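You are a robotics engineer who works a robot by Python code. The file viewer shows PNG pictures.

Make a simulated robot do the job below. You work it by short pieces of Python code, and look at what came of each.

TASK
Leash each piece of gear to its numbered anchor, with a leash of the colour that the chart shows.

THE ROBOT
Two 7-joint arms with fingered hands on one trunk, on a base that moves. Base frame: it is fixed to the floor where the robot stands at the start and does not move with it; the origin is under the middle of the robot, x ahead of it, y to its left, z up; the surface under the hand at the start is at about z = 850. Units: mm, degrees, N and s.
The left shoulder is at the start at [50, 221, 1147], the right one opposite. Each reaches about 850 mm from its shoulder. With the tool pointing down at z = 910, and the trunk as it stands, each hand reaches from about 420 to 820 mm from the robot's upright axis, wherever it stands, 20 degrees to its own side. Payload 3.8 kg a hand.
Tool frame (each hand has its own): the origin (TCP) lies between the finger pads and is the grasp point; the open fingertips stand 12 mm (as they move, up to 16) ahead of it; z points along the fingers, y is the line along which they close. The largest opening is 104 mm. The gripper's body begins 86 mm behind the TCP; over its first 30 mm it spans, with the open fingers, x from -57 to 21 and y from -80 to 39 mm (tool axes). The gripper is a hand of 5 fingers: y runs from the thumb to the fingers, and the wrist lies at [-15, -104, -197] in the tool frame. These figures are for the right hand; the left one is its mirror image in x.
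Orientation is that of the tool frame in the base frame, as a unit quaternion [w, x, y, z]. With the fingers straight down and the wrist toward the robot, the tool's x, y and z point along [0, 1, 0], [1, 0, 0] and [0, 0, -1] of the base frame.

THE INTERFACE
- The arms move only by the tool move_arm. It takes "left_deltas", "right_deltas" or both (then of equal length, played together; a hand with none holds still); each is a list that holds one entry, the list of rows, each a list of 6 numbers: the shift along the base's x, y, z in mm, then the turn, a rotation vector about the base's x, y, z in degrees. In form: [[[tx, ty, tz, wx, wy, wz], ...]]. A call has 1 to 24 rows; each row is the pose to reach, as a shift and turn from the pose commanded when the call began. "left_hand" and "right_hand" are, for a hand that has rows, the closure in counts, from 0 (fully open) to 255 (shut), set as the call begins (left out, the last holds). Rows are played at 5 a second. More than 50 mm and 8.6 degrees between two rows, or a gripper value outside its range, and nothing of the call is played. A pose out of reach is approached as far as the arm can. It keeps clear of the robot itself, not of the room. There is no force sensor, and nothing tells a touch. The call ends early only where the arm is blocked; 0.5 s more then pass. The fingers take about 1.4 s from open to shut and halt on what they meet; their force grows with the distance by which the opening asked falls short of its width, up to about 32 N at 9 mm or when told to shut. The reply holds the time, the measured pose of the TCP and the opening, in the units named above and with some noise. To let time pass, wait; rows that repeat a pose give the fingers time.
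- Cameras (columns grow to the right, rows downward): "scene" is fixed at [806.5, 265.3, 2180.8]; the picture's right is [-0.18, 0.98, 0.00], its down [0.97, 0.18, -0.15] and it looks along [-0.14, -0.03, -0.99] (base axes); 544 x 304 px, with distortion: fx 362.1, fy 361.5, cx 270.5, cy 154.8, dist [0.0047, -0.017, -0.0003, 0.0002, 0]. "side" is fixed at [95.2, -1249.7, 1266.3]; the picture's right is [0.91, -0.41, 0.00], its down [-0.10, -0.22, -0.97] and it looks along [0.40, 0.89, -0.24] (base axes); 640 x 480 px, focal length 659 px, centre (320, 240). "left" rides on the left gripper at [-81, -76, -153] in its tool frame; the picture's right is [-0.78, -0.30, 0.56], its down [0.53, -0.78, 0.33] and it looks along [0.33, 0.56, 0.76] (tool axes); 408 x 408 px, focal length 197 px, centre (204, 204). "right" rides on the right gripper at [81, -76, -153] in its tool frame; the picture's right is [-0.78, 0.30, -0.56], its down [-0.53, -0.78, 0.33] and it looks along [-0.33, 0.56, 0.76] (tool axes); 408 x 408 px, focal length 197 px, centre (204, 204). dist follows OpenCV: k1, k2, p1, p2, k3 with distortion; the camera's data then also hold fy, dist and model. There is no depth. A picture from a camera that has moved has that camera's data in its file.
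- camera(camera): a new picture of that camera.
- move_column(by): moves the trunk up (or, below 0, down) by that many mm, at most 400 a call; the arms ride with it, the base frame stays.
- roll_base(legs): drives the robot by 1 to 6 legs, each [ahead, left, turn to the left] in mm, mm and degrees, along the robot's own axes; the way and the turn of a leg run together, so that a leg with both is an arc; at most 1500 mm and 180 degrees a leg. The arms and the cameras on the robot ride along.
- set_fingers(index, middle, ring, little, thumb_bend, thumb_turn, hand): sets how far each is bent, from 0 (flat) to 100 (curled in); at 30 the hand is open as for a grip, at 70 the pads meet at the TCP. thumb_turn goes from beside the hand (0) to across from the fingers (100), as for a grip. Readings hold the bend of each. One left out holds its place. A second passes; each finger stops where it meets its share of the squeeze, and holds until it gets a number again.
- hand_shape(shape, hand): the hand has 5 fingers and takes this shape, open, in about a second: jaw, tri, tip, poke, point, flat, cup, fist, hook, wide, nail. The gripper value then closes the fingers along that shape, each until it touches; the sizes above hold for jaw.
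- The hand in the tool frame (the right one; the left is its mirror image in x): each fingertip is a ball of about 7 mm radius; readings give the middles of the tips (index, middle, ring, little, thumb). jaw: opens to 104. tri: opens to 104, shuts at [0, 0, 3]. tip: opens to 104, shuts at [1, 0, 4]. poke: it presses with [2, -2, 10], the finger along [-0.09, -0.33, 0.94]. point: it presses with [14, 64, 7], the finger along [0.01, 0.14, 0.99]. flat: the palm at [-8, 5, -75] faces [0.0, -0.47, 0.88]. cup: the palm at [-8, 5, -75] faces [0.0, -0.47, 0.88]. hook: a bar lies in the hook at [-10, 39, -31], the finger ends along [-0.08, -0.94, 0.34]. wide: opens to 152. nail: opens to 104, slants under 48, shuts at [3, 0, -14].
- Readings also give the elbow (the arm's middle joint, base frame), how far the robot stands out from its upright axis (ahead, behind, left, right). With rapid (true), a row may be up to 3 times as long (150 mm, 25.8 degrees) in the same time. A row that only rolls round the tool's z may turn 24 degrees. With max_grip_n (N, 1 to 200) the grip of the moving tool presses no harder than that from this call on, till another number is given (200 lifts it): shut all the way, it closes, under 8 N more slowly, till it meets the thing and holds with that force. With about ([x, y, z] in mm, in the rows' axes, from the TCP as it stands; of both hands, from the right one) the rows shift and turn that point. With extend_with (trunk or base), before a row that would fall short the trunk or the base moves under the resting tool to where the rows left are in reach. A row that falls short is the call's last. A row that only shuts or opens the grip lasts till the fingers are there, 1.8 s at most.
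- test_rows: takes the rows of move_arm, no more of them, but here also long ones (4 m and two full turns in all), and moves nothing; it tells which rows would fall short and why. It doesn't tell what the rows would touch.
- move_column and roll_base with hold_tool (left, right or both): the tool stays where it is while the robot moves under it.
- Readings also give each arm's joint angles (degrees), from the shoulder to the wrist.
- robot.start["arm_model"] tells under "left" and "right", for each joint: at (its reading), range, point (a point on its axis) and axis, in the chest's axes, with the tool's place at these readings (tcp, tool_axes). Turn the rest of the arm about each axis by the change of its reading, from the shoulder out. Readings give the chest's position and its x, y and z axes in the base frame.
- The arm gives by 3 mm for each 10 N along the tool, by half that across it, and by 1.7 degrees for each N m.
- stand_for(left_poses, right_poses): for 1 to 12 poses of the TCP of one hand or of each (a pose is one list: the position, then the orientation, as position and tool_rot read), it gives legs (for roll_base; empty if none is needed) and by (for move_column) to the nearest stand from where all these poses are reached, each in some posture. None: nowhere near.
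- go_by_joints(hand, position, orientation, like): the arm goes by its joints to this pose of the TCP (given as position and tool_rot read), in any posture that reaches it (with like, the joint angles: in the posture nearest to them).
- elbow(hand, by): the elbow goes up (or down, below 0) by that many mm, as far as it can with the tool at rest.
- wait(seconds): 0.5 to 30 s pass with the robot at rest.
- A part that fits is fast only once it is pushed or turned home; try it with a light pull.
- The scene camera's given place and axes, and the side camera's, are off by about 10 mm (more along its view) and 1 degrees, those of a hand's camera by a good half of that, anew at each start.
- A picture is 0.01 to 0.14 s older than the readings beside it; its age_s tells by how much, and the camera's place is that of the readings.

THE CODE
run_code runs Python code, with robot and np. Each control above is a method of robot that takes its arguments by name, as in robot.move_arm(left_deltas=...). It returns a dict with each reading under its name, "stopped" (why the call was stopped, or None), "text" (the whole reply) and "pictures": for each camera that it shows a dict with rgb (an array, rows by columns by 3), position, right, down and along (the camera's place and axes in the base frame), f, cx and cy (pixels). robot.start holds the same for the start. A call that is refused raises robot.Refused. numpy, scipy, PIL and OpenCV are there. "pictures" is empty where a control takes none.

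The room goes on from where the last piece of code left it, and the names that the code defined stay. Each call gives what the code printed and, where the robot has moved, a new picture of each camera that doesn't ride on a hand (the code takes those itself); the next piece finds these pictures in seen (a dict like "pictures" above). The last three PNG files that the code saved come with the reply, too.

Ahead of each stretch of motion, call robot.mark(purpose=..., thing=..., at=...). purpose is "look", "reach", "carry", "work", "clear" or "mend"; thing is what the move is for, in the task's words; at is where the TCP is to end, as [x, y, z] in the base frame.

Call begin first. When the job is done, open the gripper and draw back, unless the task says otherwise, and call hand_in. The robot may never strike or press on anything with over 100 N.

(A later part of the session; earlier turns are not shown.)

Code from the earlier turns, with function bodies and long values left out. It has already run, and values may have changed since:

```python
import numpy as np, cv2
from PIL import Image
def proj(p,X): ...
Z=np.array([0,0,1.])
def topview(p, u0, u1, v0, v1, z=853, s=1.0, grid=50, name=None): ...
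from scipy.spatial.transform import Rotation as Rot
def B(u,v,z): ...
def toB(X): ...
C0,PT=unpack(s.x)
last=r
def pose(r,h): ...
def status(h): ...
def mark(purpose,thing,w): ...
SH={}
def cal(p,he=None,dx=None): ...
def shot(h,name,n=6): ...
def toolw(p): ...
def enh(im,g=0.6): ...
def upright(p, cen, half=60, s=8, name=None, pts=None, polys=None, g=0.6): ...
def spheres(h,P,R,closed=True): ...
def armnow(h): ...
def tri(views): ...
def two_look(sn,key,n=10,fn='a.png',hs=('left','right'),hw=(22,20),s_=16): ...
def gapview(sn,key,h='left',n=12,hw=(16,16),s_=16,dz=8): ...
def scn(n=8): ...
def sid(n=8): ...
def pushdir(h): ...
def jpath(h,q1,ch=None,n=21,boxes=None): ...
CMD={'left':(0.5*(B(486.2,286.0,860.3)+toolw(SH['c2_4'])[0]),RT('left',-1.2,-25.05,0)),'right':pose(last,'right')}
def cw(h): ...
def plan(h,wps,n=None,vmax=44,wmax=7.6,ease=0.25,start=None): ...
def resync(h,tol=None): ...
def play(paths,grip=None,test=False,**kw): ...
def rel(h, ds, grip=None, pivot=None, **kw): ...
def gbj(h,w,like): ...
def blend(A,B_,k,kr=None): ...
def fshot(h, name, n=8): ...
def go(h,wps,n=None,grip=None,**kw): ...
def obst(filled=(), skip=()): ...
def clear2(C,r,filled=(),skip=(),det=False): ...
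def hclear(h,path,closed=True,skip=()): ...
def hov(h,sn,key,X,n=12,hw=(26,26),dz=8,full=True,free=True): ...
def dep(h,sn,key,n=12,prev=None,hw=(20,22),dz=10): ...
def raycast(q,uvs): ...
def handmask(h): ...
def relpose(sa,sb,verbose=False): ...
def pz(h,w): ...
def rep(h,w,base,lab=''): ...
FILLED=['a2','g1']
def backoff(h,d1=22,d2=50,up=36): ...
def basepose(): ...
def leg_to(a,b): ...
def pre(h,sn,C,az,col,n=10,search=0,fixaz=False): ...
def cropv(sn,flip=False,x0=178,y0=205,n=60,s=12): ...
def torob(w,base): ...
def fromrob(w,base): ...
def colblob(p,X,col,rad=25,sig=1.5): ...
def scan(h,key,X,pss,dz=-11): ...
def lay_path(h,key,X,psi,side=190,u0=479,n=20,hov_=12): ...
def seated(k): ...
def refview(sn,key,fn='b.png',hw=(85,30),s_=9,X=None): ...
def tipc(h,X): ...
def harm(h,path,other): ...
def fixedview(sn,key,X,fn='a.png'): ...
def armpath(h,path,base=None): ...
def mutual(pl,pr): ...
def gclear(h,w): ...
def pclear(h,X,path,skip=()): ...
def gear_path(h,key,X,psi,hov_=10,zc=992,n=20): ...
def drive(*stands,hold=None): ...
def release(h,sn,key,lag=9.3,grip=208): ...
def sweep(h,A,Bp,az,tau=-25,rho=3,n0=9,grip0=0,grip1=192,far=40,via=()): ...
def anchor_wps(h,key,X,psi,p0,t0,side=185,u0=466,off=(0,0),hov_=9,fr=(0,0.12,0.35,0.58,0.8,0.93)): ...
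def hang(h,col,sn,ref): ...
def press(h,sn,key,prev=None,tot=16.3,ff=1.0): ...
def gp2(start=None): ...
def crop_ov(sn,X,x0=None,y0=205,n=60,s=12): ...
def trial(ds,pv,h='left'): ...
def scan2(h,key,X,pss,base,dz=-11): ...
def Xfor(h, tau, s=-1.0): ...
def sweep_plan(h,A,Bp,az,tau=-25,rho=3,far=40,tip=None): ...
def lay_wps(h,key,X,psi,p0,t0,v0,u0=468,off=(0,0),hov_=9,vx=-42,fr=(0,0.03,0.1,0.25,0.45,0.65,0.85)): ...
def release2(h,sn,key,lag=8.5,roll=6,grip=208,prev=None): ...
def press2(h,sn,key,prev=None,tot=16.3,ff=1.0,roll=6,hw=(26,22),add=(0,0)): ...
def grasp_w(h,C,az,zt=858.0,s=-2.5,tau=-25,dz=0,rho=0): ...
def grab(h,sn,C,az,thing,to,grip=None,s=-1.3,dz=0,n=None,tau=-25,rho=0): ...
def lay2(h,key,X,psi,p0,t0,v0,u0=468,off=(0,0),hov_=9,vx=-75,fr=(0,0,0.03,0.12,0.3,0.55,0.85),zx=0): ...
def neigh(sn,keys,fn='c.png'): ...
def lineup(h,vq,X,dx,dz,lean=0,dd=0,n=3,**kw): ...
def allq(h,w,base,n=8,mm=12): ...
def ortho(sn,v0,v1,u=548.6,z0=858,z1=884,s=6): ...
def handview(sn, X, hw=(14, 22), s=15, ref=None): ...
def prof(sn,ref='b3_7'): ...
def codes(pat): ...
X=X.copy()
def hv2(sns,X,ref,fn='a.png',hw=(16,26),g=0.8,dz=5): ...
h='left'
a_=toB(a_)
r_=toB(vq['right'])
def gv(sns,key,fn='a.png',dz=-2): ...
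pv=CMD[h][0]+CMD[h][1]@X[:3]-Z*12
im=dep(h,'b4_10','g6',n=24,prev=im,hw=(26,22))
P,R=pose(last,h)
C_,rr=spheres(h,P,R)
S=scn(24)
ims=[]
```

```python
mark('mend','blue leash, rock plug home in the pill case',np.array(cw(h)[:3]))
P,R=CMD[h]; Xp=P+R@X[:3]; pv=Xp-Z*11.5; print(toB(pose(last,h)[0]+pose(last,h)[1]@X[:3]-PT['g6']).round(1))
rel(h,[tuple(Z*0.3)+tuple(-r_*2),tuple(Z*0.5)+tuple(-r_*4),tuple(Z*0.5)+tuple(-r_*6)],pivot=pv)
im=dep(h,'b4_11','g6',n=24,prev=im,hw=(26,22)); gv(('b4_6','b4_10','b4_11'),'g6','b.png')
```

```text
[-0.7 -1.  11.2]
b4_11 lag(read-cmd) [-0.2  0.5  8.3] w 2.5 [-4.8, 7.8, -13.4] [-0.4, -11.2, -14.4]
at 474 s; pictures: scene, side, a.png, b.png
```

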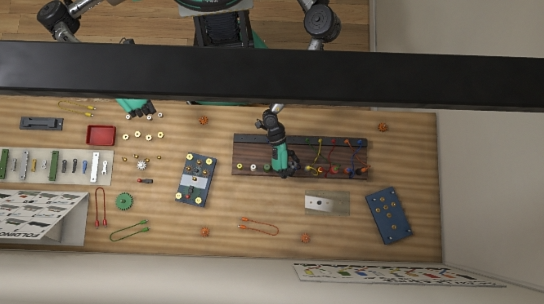

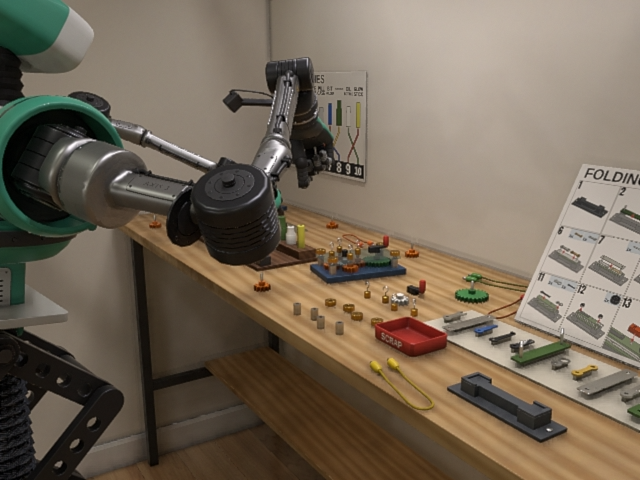

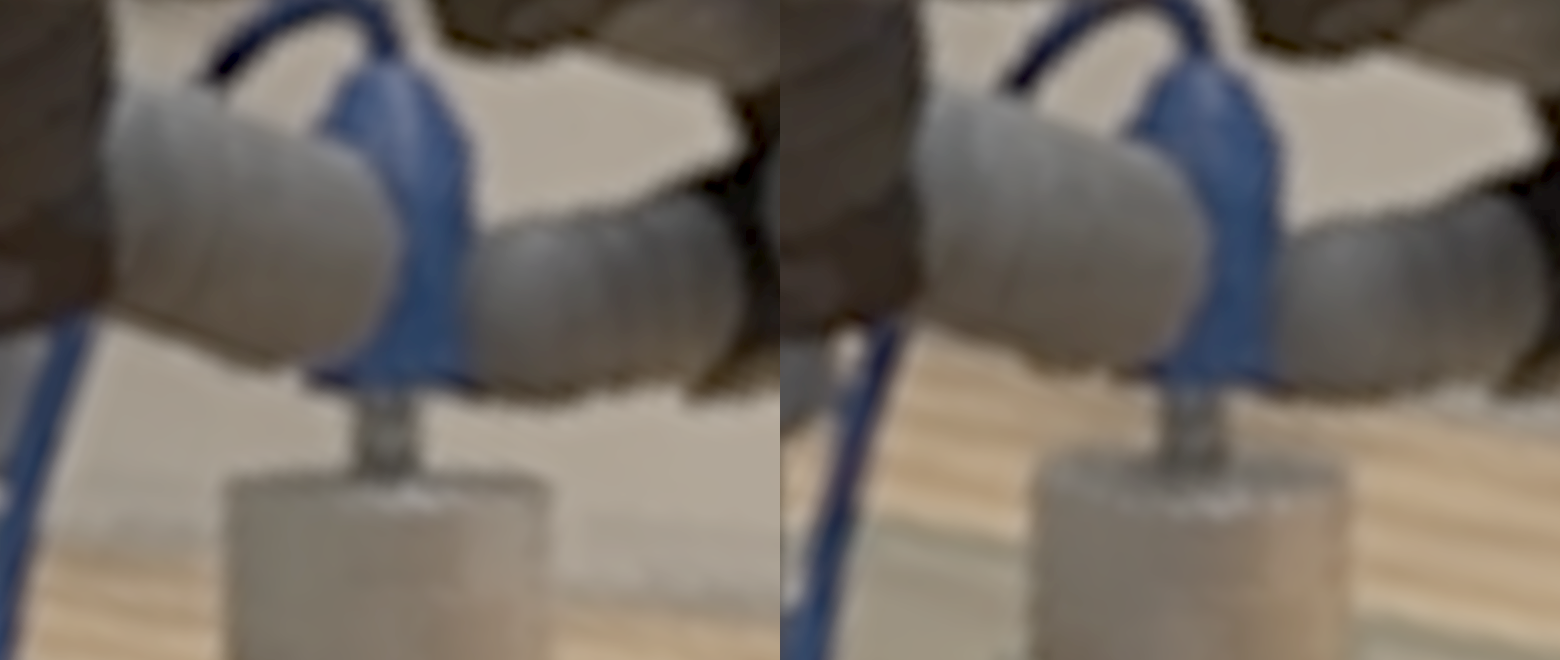

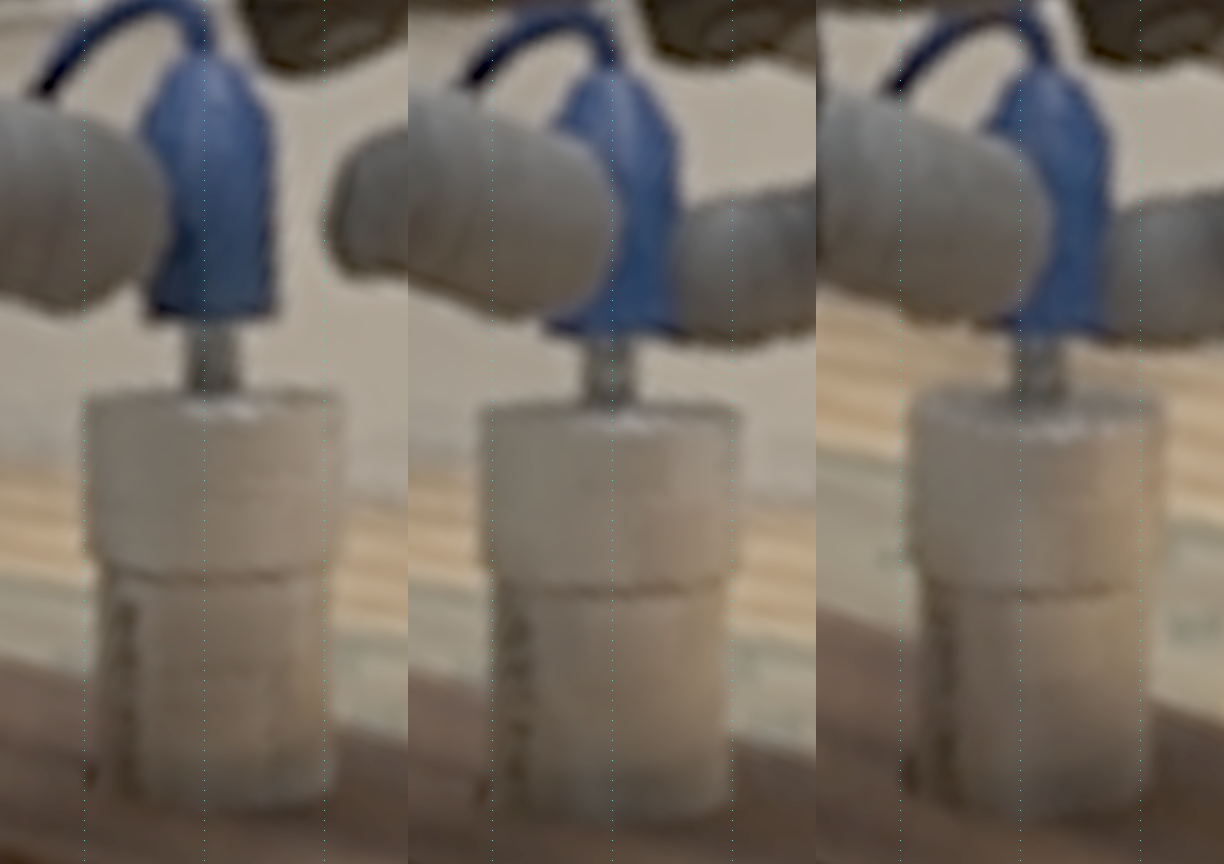

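```python
Xr=np.array([-2.7,-1.2,-11.5,58.,-1.])
scan('left','g6',Xr,(-4,-8,-14,-24,-34,-40,-44),dz=-2)
status(h); print(np.round(cw(h),1))
```

```text
-4 (np.float64(15.0), 2, [673.0, 138.0, 936.0, 14.0], np.float64(35.9)) ([71, 18, -65, 66, -4, -79, 12], 36, [265, 246, 1034]) cam [580.  71. 937.]
-8 (np.float64(14.1), 2, [673.0, 138.0, 936.0, 14.0], np.float64(35.8)) ([71, 20, -66, 70, -2, -76, 11], 39, [259, 260, 1033]) cam [569.  78. 937.]
-14 (np.float64(13.5), 2, [673.0, 138.0, 936.0, 14.0], np.float64(35.8)) ([70, 25, -66, 75, 0, -72, 9], 43, [248, 278, 1032]) cam [553.  89. 937.]
-24 (np.float64(14.9), 25, [673.0, 186.0, 927.0, 10.0], np.float64(38.7)) ([69, 31, -66, 81, 4, -63, 4], 52, [230, 304, 1032]) cam [530. 112. 937.]
-34 (np.float64(9.3), 25, [673.0, 186.0, 927.0, 10.0], np.float64(41.0)) ([67, 36, -64, 85, 9, -53, -4], 59, [212, 325, 1032]) cam [511. 139. 937.]
-40 (np.float64(6.8), 25, [673.0, 186.0, 927.0, 10.0], np.float64(40.6)) ([66, 38, -63, 86, 13, -47, -10], 58, [202, 335, 1031]) cam [502. 156. 937.]
-44 (np.float64(5.7), 25, [673.0, 186.0, 927.0, 10.0], np.float64(40.4)) ([65, 40, -62, 87, 17, -43, -15], 57, [196, 340, 1031]) cam [497. 169. 937.]
left t 473.7 pos [680.2 243.1 918. ] psi,tau,roll [-24.1  54.6   3.7] w 2.5 tips [-4.8, 7.8, -13.4] [-0.4, -11.2, -14.4] el [ 271.  293. 1182.] q [ 108.   26. -123.   78.   36.  -52.   29.]
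[680.3 242.8 909.7 -24.3  54.1   4.5]
at 474 s; pictures: none, as the robot has not moved
```

```python
P,R=CMD[h]; pv=P+R@X[:3]-Z*11.5
rel(h,[tuple(Z*4)+tuple(r_*2-a_*0.7),tuple(Z*8)+tuple(r_*4-a_*1.5)],pivot=pv)
rel(h,[(0,0,0)],grip=208); p=shot(h,'b4_12',24)
P,R=CMD[h]; Xp=P+R@X[:3]; print(toB(Xp-PT['g6']).round(1),np.round(cw(h),1))
mark('look','blue plug in the pill case',np.array(cw(h)[:3])+[3,-2,4])
rel(h,[(0,0,2,0,0,5),(0,0,3.5,0,0,11),(0,0,4,0,0,16),(0,0,4,0,0,18)],pivot=Xp)
im=dep(h,'b4_13','g6',n=32,prev=upright(cal(p),PT['g6']+Z*10,(26,22),15)[0],hw=(26,22)); gv(('b4_6','b4_12','b4_13'),'g6','b.png')
```

```text
[ 1.4 -1.6 10.5] [679.8 242.6 918.3 -24.2  57.1   1.4]
b4_13 lag(read-cmd) [-0.6  0.3  0. ] w 20.3 [-2.8, 17.9, -14.1] [-2.7, -17.9, -14.4]
at 477 s; pictures: scene, side, a.png, b.png
```

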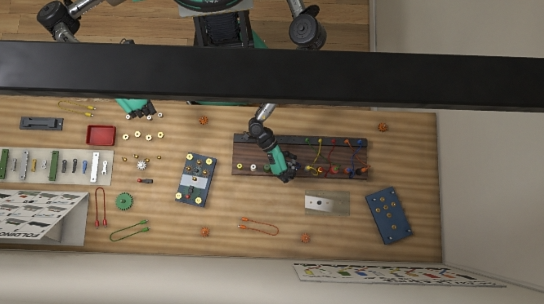

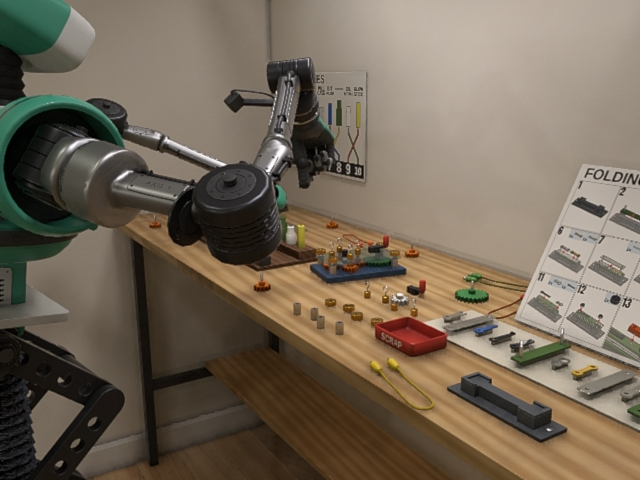

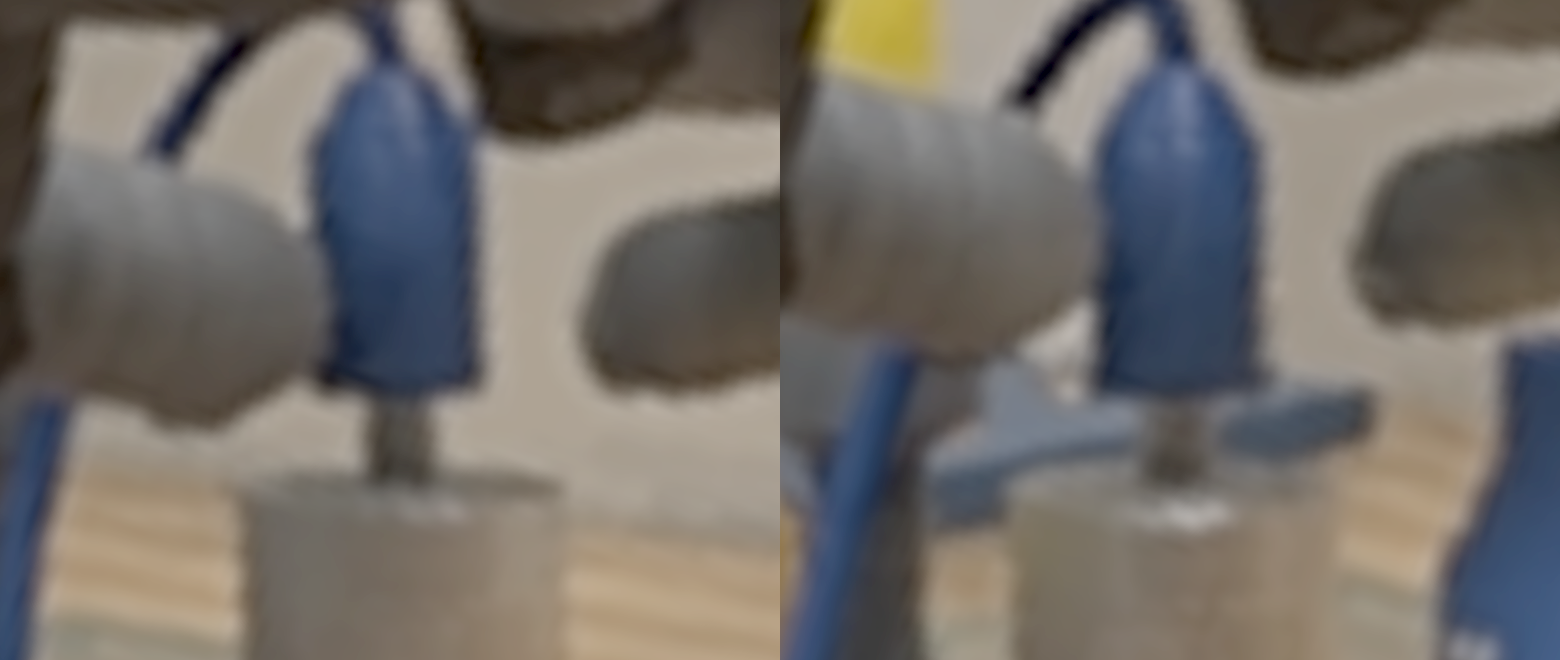

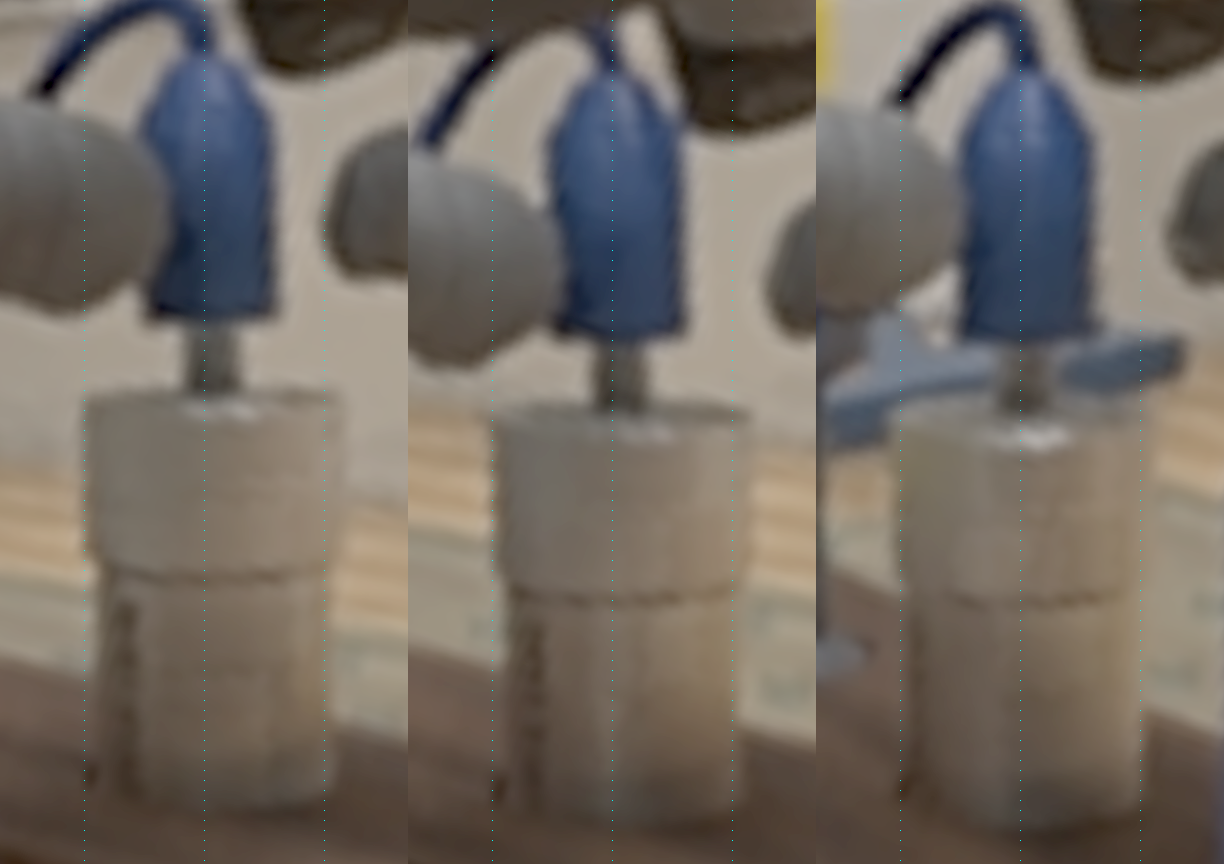

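```python
P,R=CMD[h]; zh=toB(R[:,2])*[1,1,0]; zh/=np.linalg.norm(zh); yh=np.array([zh[1],-zh[0],0]); print(zh,yh,np.round(cw(h),1))
mark('mend','blue leash, reseat plug in the pill case',np.array(cw(h)[:3])+[0,0,2])
rel(h,[tuple(-yh*0.8)],grip=255,max_grip_n=14); shot(h,'b4_14',16); status(h)
rel(h,[tuple(Z*1.2),tuple(Z*2.4)])
im=dep(h,'b4_15','g6',n=24,prev=upright(cal(SH['b4_14']),PT['g6']+Z*10,(26,22),15)[0],hw=(26,22)); gv(('b4_13','b4_14','b4_15'),'g6','b.png')
```

```text
[ 0.09  1.   -0.  ] [ 1.   -0.09  0.  ] [676.5 243.8 922.3  -6.2  57.1   1.4]
left t 478.9 pos [675.9 243.4 922.1] psi,tau,roll [-6.2 57.   1.4] w 6.2 tips [-3.9, 9.7, -12.3] [-3.1, -12.1, -15.6] el [ 293.  253. 1166.] q [ 104.   17. -120.   67.   39.  -69.   36.]
b4_15 lag(read-cmd) [ 0.2  0.2 -0.5] w 6.0 [-3.9, 9.7, -12.3] [-3.1, -12.1, -15.6]
at 480 s; pictures: scene, side, a.png, b.png
```

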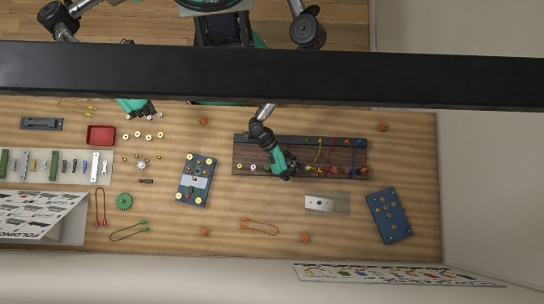

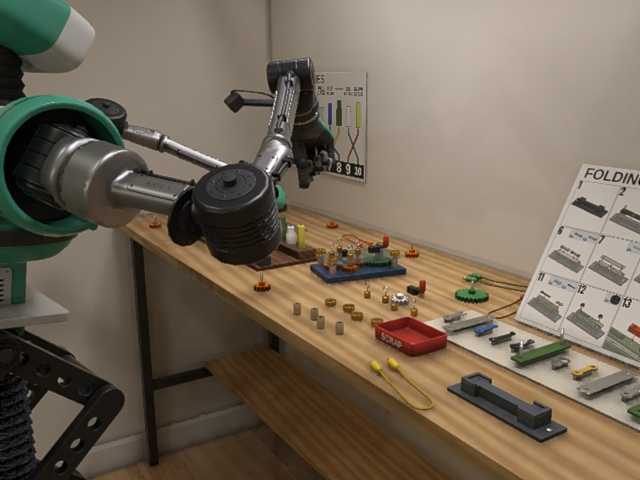

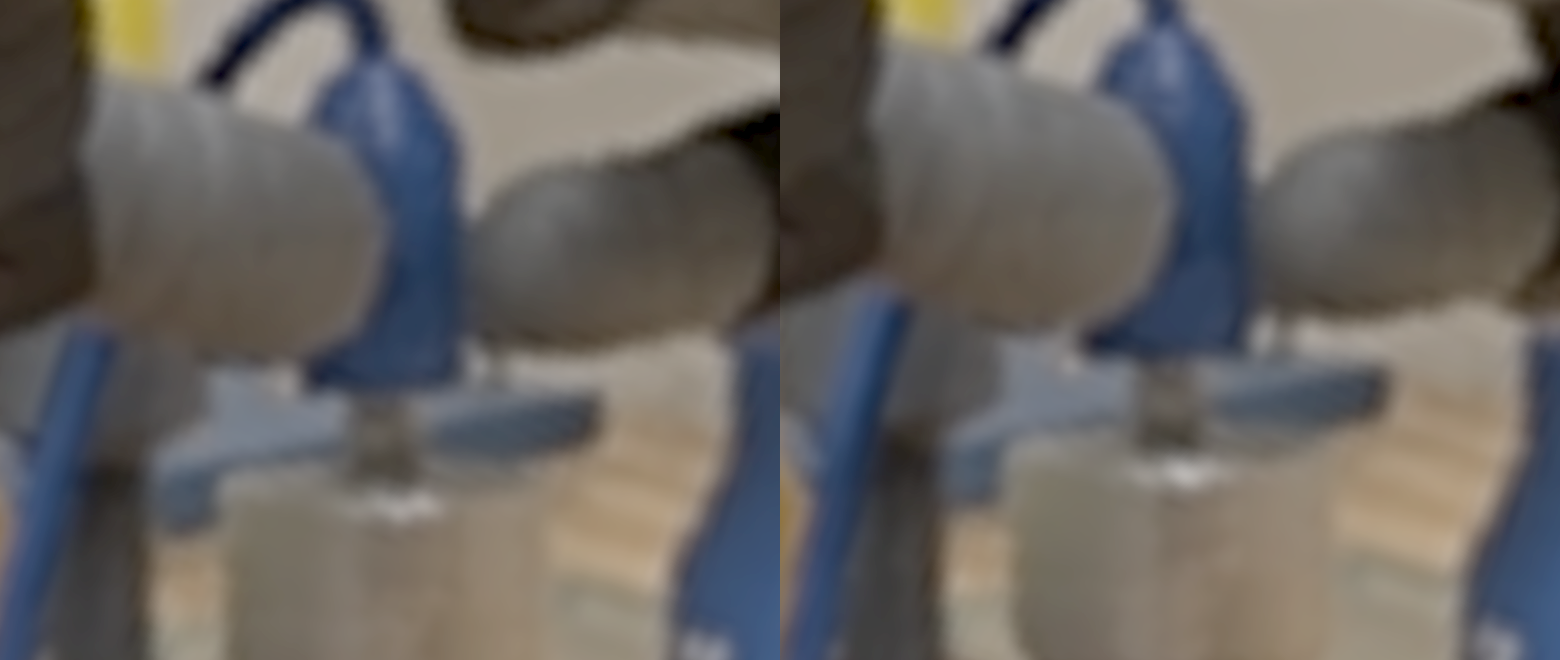

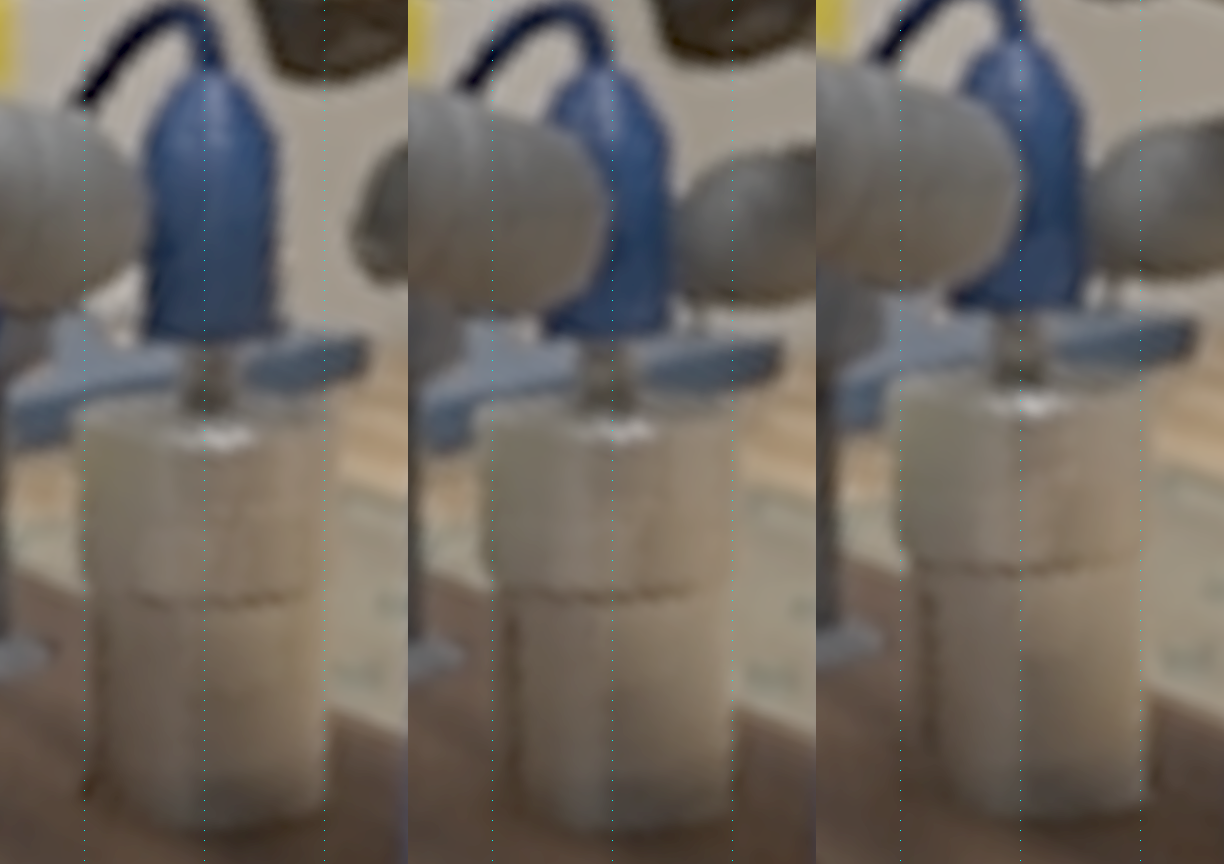

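```python
cand=[]
for sn,p in SH.items():
    if isinstance(p,dict) and 'rgb' in p and p.get('hand') in('left','right'):
        q=cal(p); d_=PT['g6']-q['position']; D=np.linalg.norm(d_)
        if d_@q['along']>0:
            uv=proj(q,PT['g6'])
            if 10<uv[0]<398 and 10<uv[1]<398: cand.append((round(D),sn,round(np.degrees(np.arcsin(-d_[2]/D))),round(np.degrees(np.arctan2(*toB(d_)[1::-1])))))
cand.sort(); print(cand[:60])
```

```text
[(142, 'r2_3', 9, 7), (142, 'r2_6', 4, 7), (143, 'r2_4', 9, 7), (143, 'r2_5', 2, 7), (143, 'r2_7', 5, 8), (145, 'r2_2', 13, 7), (161, 'y2_4', 5, 17), (162, 'y2_5', 8, 16), (163, 'y2_3', 10, 17), (165, 'y2_2', 13, 16), (176, 'g2_10', -9, -25), (176, 'g2_11', -11, -26), (176, 'g2_12', -9, -25), (179, 'b4_4', 5, 41), (179, 'b4_8', 4, 41), (180, 'b4_11', 11, 42), (181, 'b4_10', 5, 41), (181, 'b4_12', 8, 41), (181, 'b4_5', 5, 41), (181, 'b4_6a', 5, 42), (181, 'b4_7', 5, 41), (181, 'b4_9', 6, 41), (181, 'g2_6', -8, -27), (181, 'g2_9', -7, -27), (182, 'b4_13', 9, 59), (182, 'b4_14', 9, 59), (182, 'b4_15', 10, 59), (182, 'b4_3', 8, 41), (182, 'b4_6', 5, 41), (183, 'b4_2', 11, 41), (183, 'g2_8', -5, -27), (184, 'g2_4', -5, -28), (184, 'g2_5', -7, -28), (184, 'g2_7', -7, -28), (185, 'g2_3', -4, -28), (186, 'g2_2', 0, -28), (220, 'g2_13', 16, -13), (267, 'h30r', 14, 27), (267, 'r1', 14, 27), (268, 'c2_1r', 13, 27), (268, 'h26r', 14, 27), (268, 'h27r', 14, 27), (268, 'h28r', 14, 27), (268, 'h29r', 14, 27), (268, 'h31r', 14, 27), (268, 'h32r', 14, 27), (268, 'h33r', 14, 27), (269, 'c2_0r', 14, 27), (269, 'h34r', 14, 27), (269, 'h35r', 14, 27), (269, 'h36r', 14, 27), (269, 'h37r', 14, 27), (269, 'h38r', 14, 27), (294, 'c2_4', 25, -10), (297, 'b2_0', 24, -20), (299, 'g1_3', -3, -19), (299, 'g1_4', -5, -18), (300, 'c2_5', 27, -10), (301, 'b3_7',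 -4, 21), (301, 'g1_5', -7, -18)]
at 480 s; pictures: none, as the robot has not moved
```

```python
ims=[]
for sn in('r2_2','y2_2','b4_2','g2_13'):
    ims.append(upright(cal(SH[sn]),PT['g6']-Z*10,(17,34),12,None,None,None,g=0.9)[0])
Image.fromarray(np.hstack(ims)).save('a.png')
ims=[]
for sn in('r2_2','y2_2'):
    ims.append(np.hstack([upright(cal(SH[sn]),PT[k],(16,12),16,None,None,None,g=1.0)[0] for k in('g6','g7','g9')]))
Image.fromarray(np.vstack(ims)).save('b.png')
Image.fromarray(cv2.resize(SH['b4_15']['rgb'],(1020,1020),interpolation=cv2.INTER_CUBIC)).save('c.png')
```

```text
at 480 s; pictures: a.png, b.png, c.png
```

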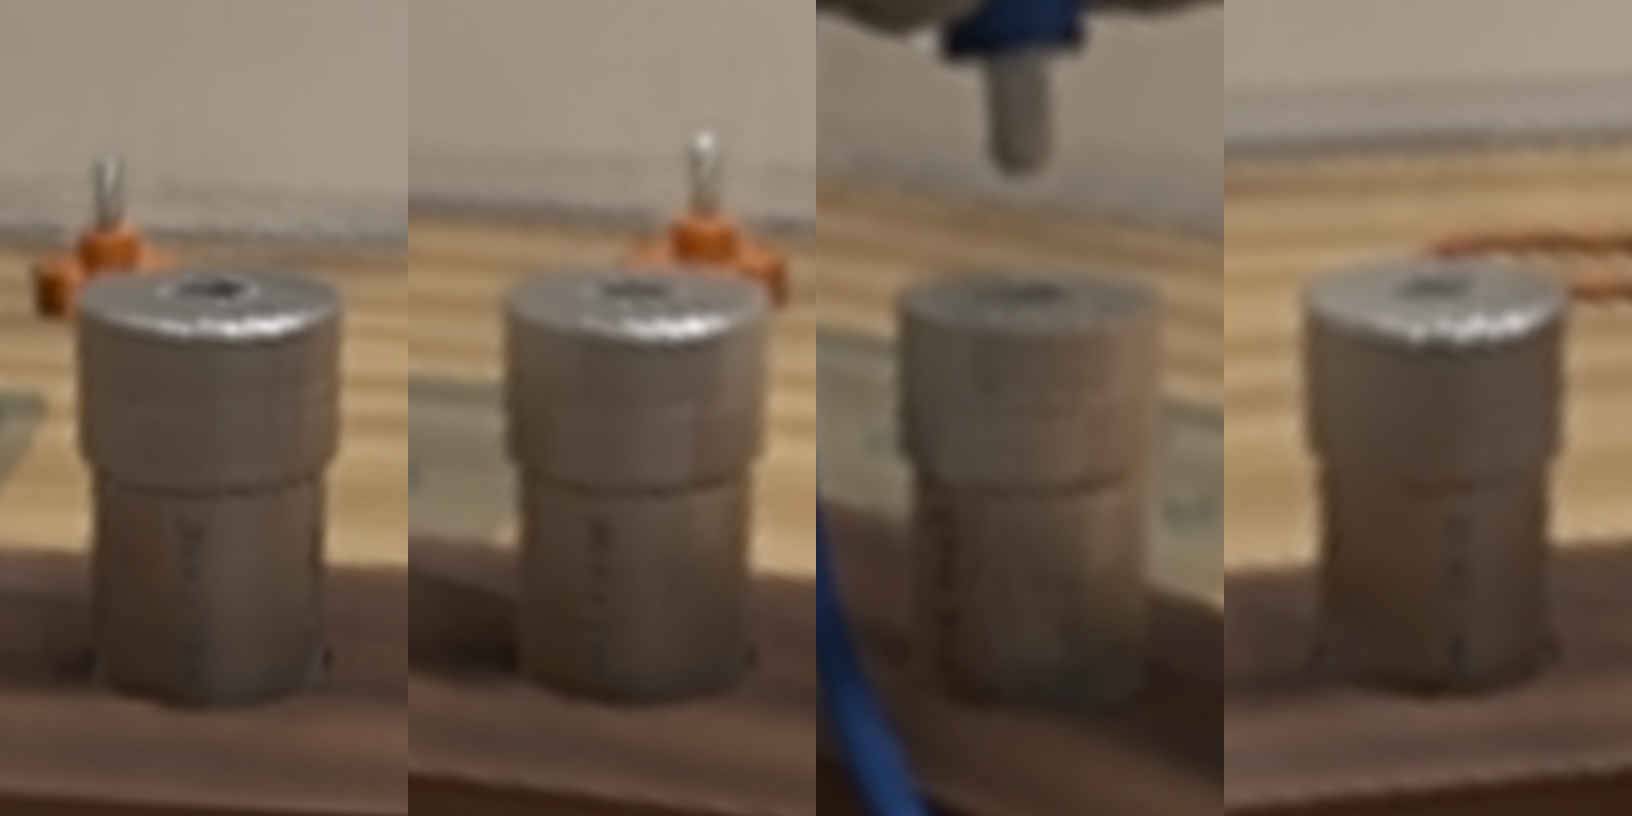

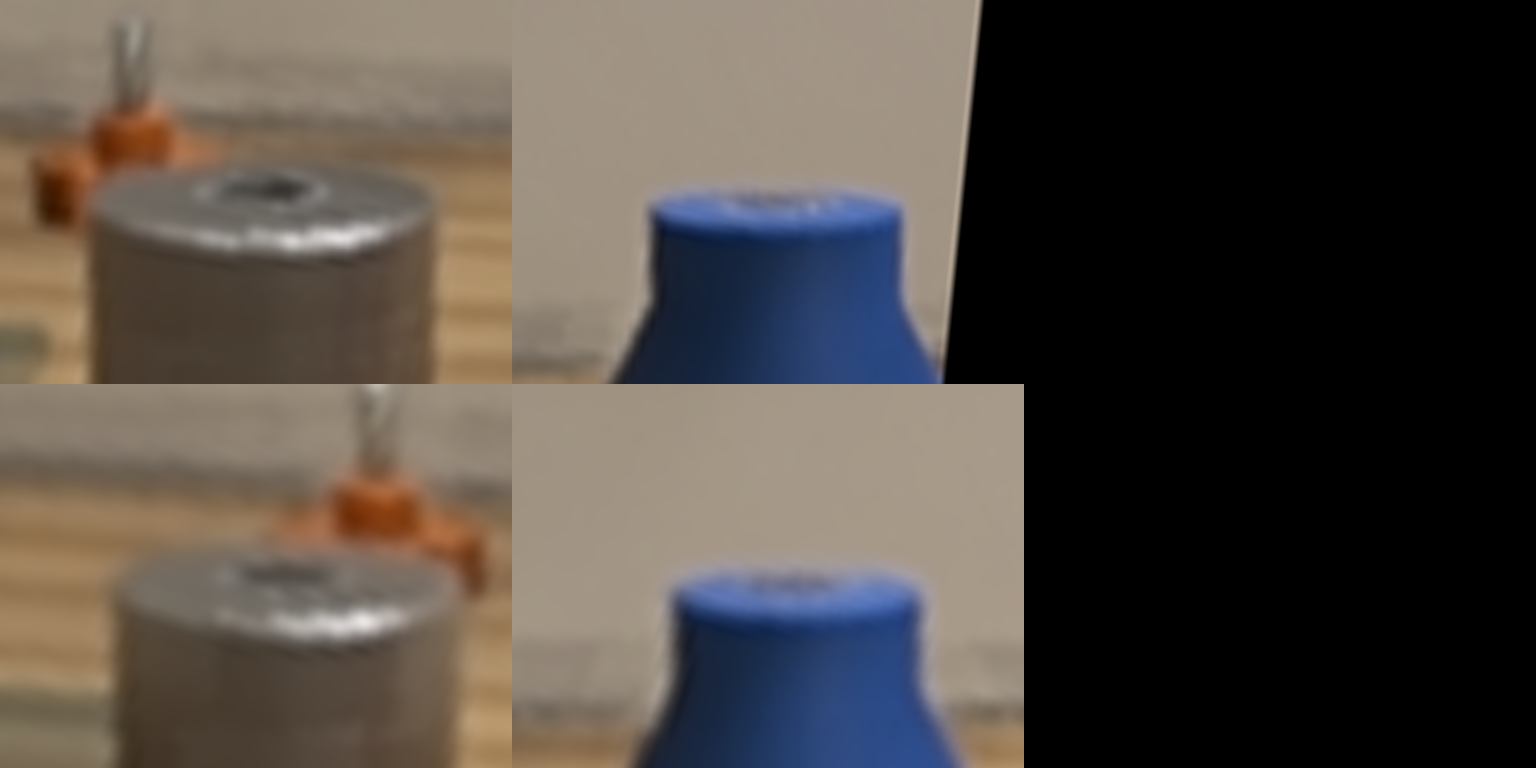

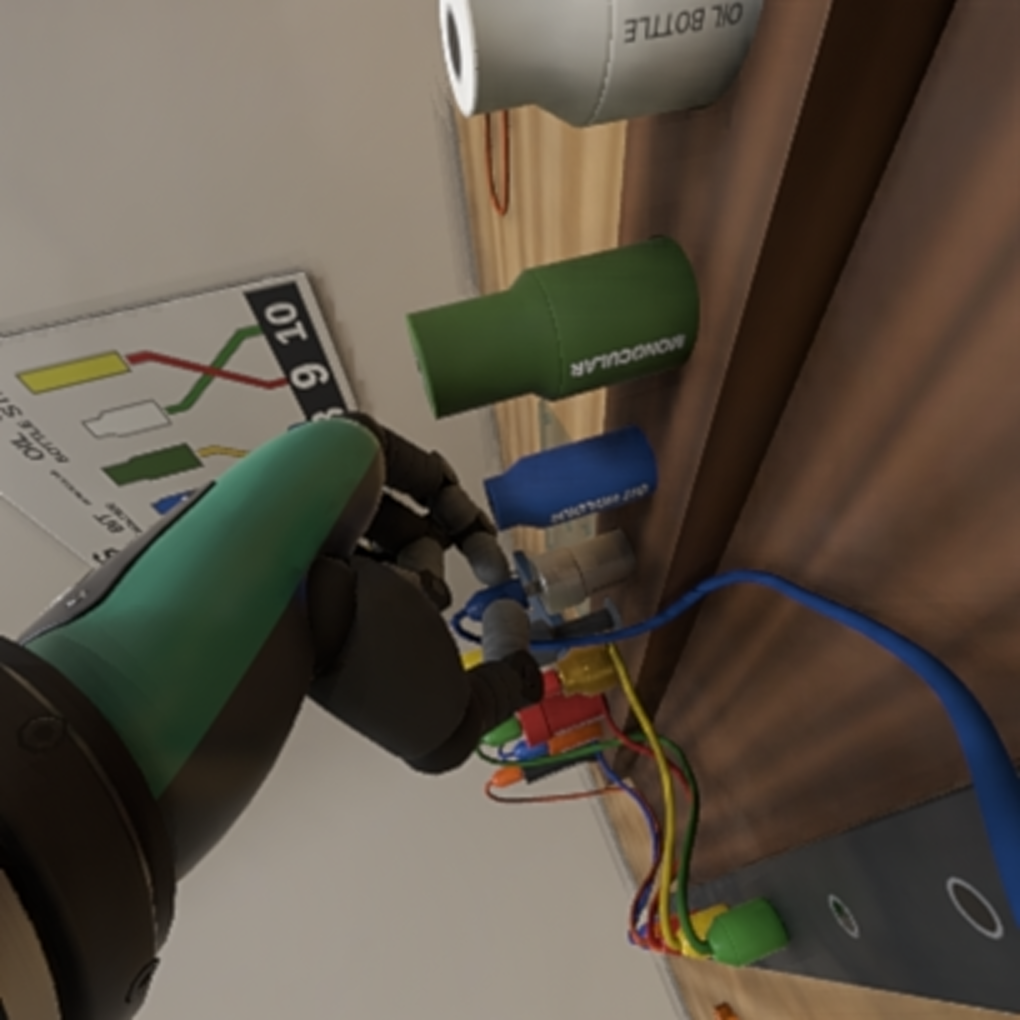

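```python
q=cal(SH['b4_15']); a_=toB(PT['g6']-q['position'])*[1,1,0]; a_/=np.linalg.norm(a_); r_=np.array([a_[1],-a_[0],0])
mark('work','blue leash, press plug home in the pill case',np.array(cw(h)[:3])-[0,0,15])
P,R=CMD[h]; Xp=P+R@X[:3]
rel(h,[tuple(-Z*1.0+r_*0.3)+tuple(a_*0.8),tuple(-Z*1.8+r_*0.4)+tuple(a_*1.3)],pivot=Xp,grip=255,max_grip_n=200)
im=dep(h,'b4_16','g6',n=24,prev=im,hw=(26,22)); gv(('b4_13','b4_15','b4_16'),'g6','b.png')
```

```text
b4_16 lag(read-cmd) [ 0.3  0.6 -1.3] w 6.0 [-3.1, 9.4, -13.6] [-3.1, -12.1, -15.6]
at 481 s; pictures: scene, side, a.png, b.png
```

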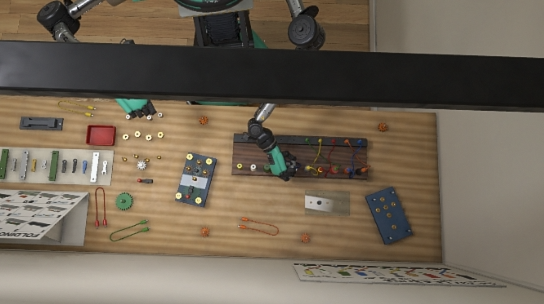

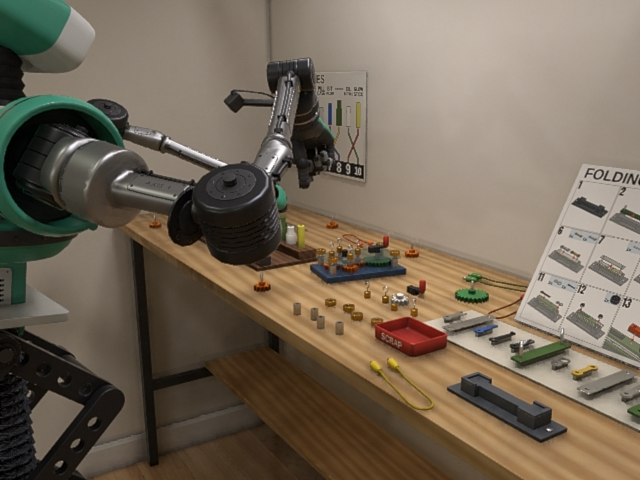

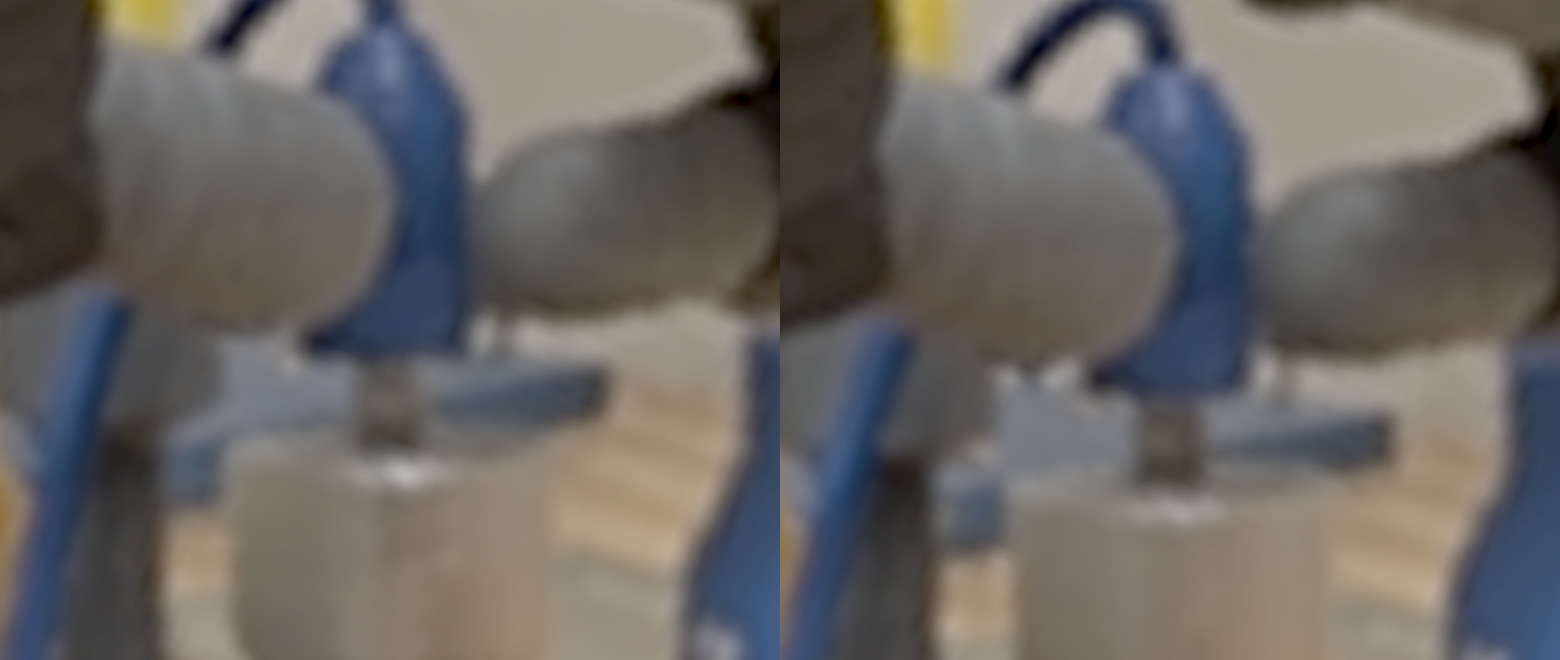

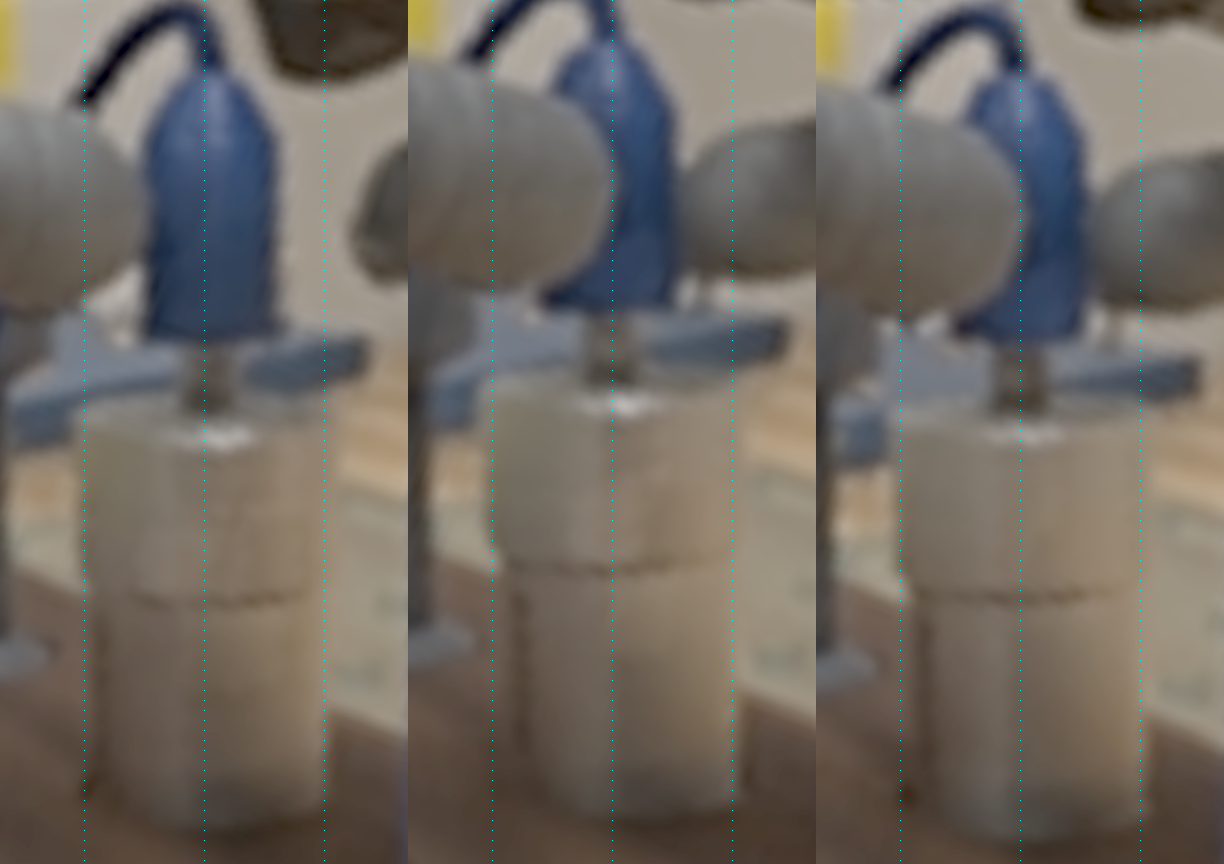

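```python
P,R=CMD[h]; Xp=P+R@X[:3]
rel(h,[tuple(-Z*1.5+r_*0.3),tuple(-Z*3.5+r_*0.5-zh*0.1)+tuple(-zh*0.3),tuple(-Z*6+r_*0.5-zh*0.3)+tuple(-zh*0.8),tuple(-Z*8.5+r_*0.5-zh*0.4)+tuple(-zh*1.3)],pivot=Xp,grip=255,max_grip_n=200)
im=dep(h,'b4_17','g6',n=24,prev=im,hw=(26,22)); gv(('b4_13','b4_16','b4_17'),'g6','b.png')
```

```text
b4_17 lag(read-cmd) [-0.6  0.3  5. ] w 4.9 [-4.2, 9.0, -12.7] [-2.3, -12.2, -14.8]
at 482 s; pictures: scene, side, a.png, b.png
```

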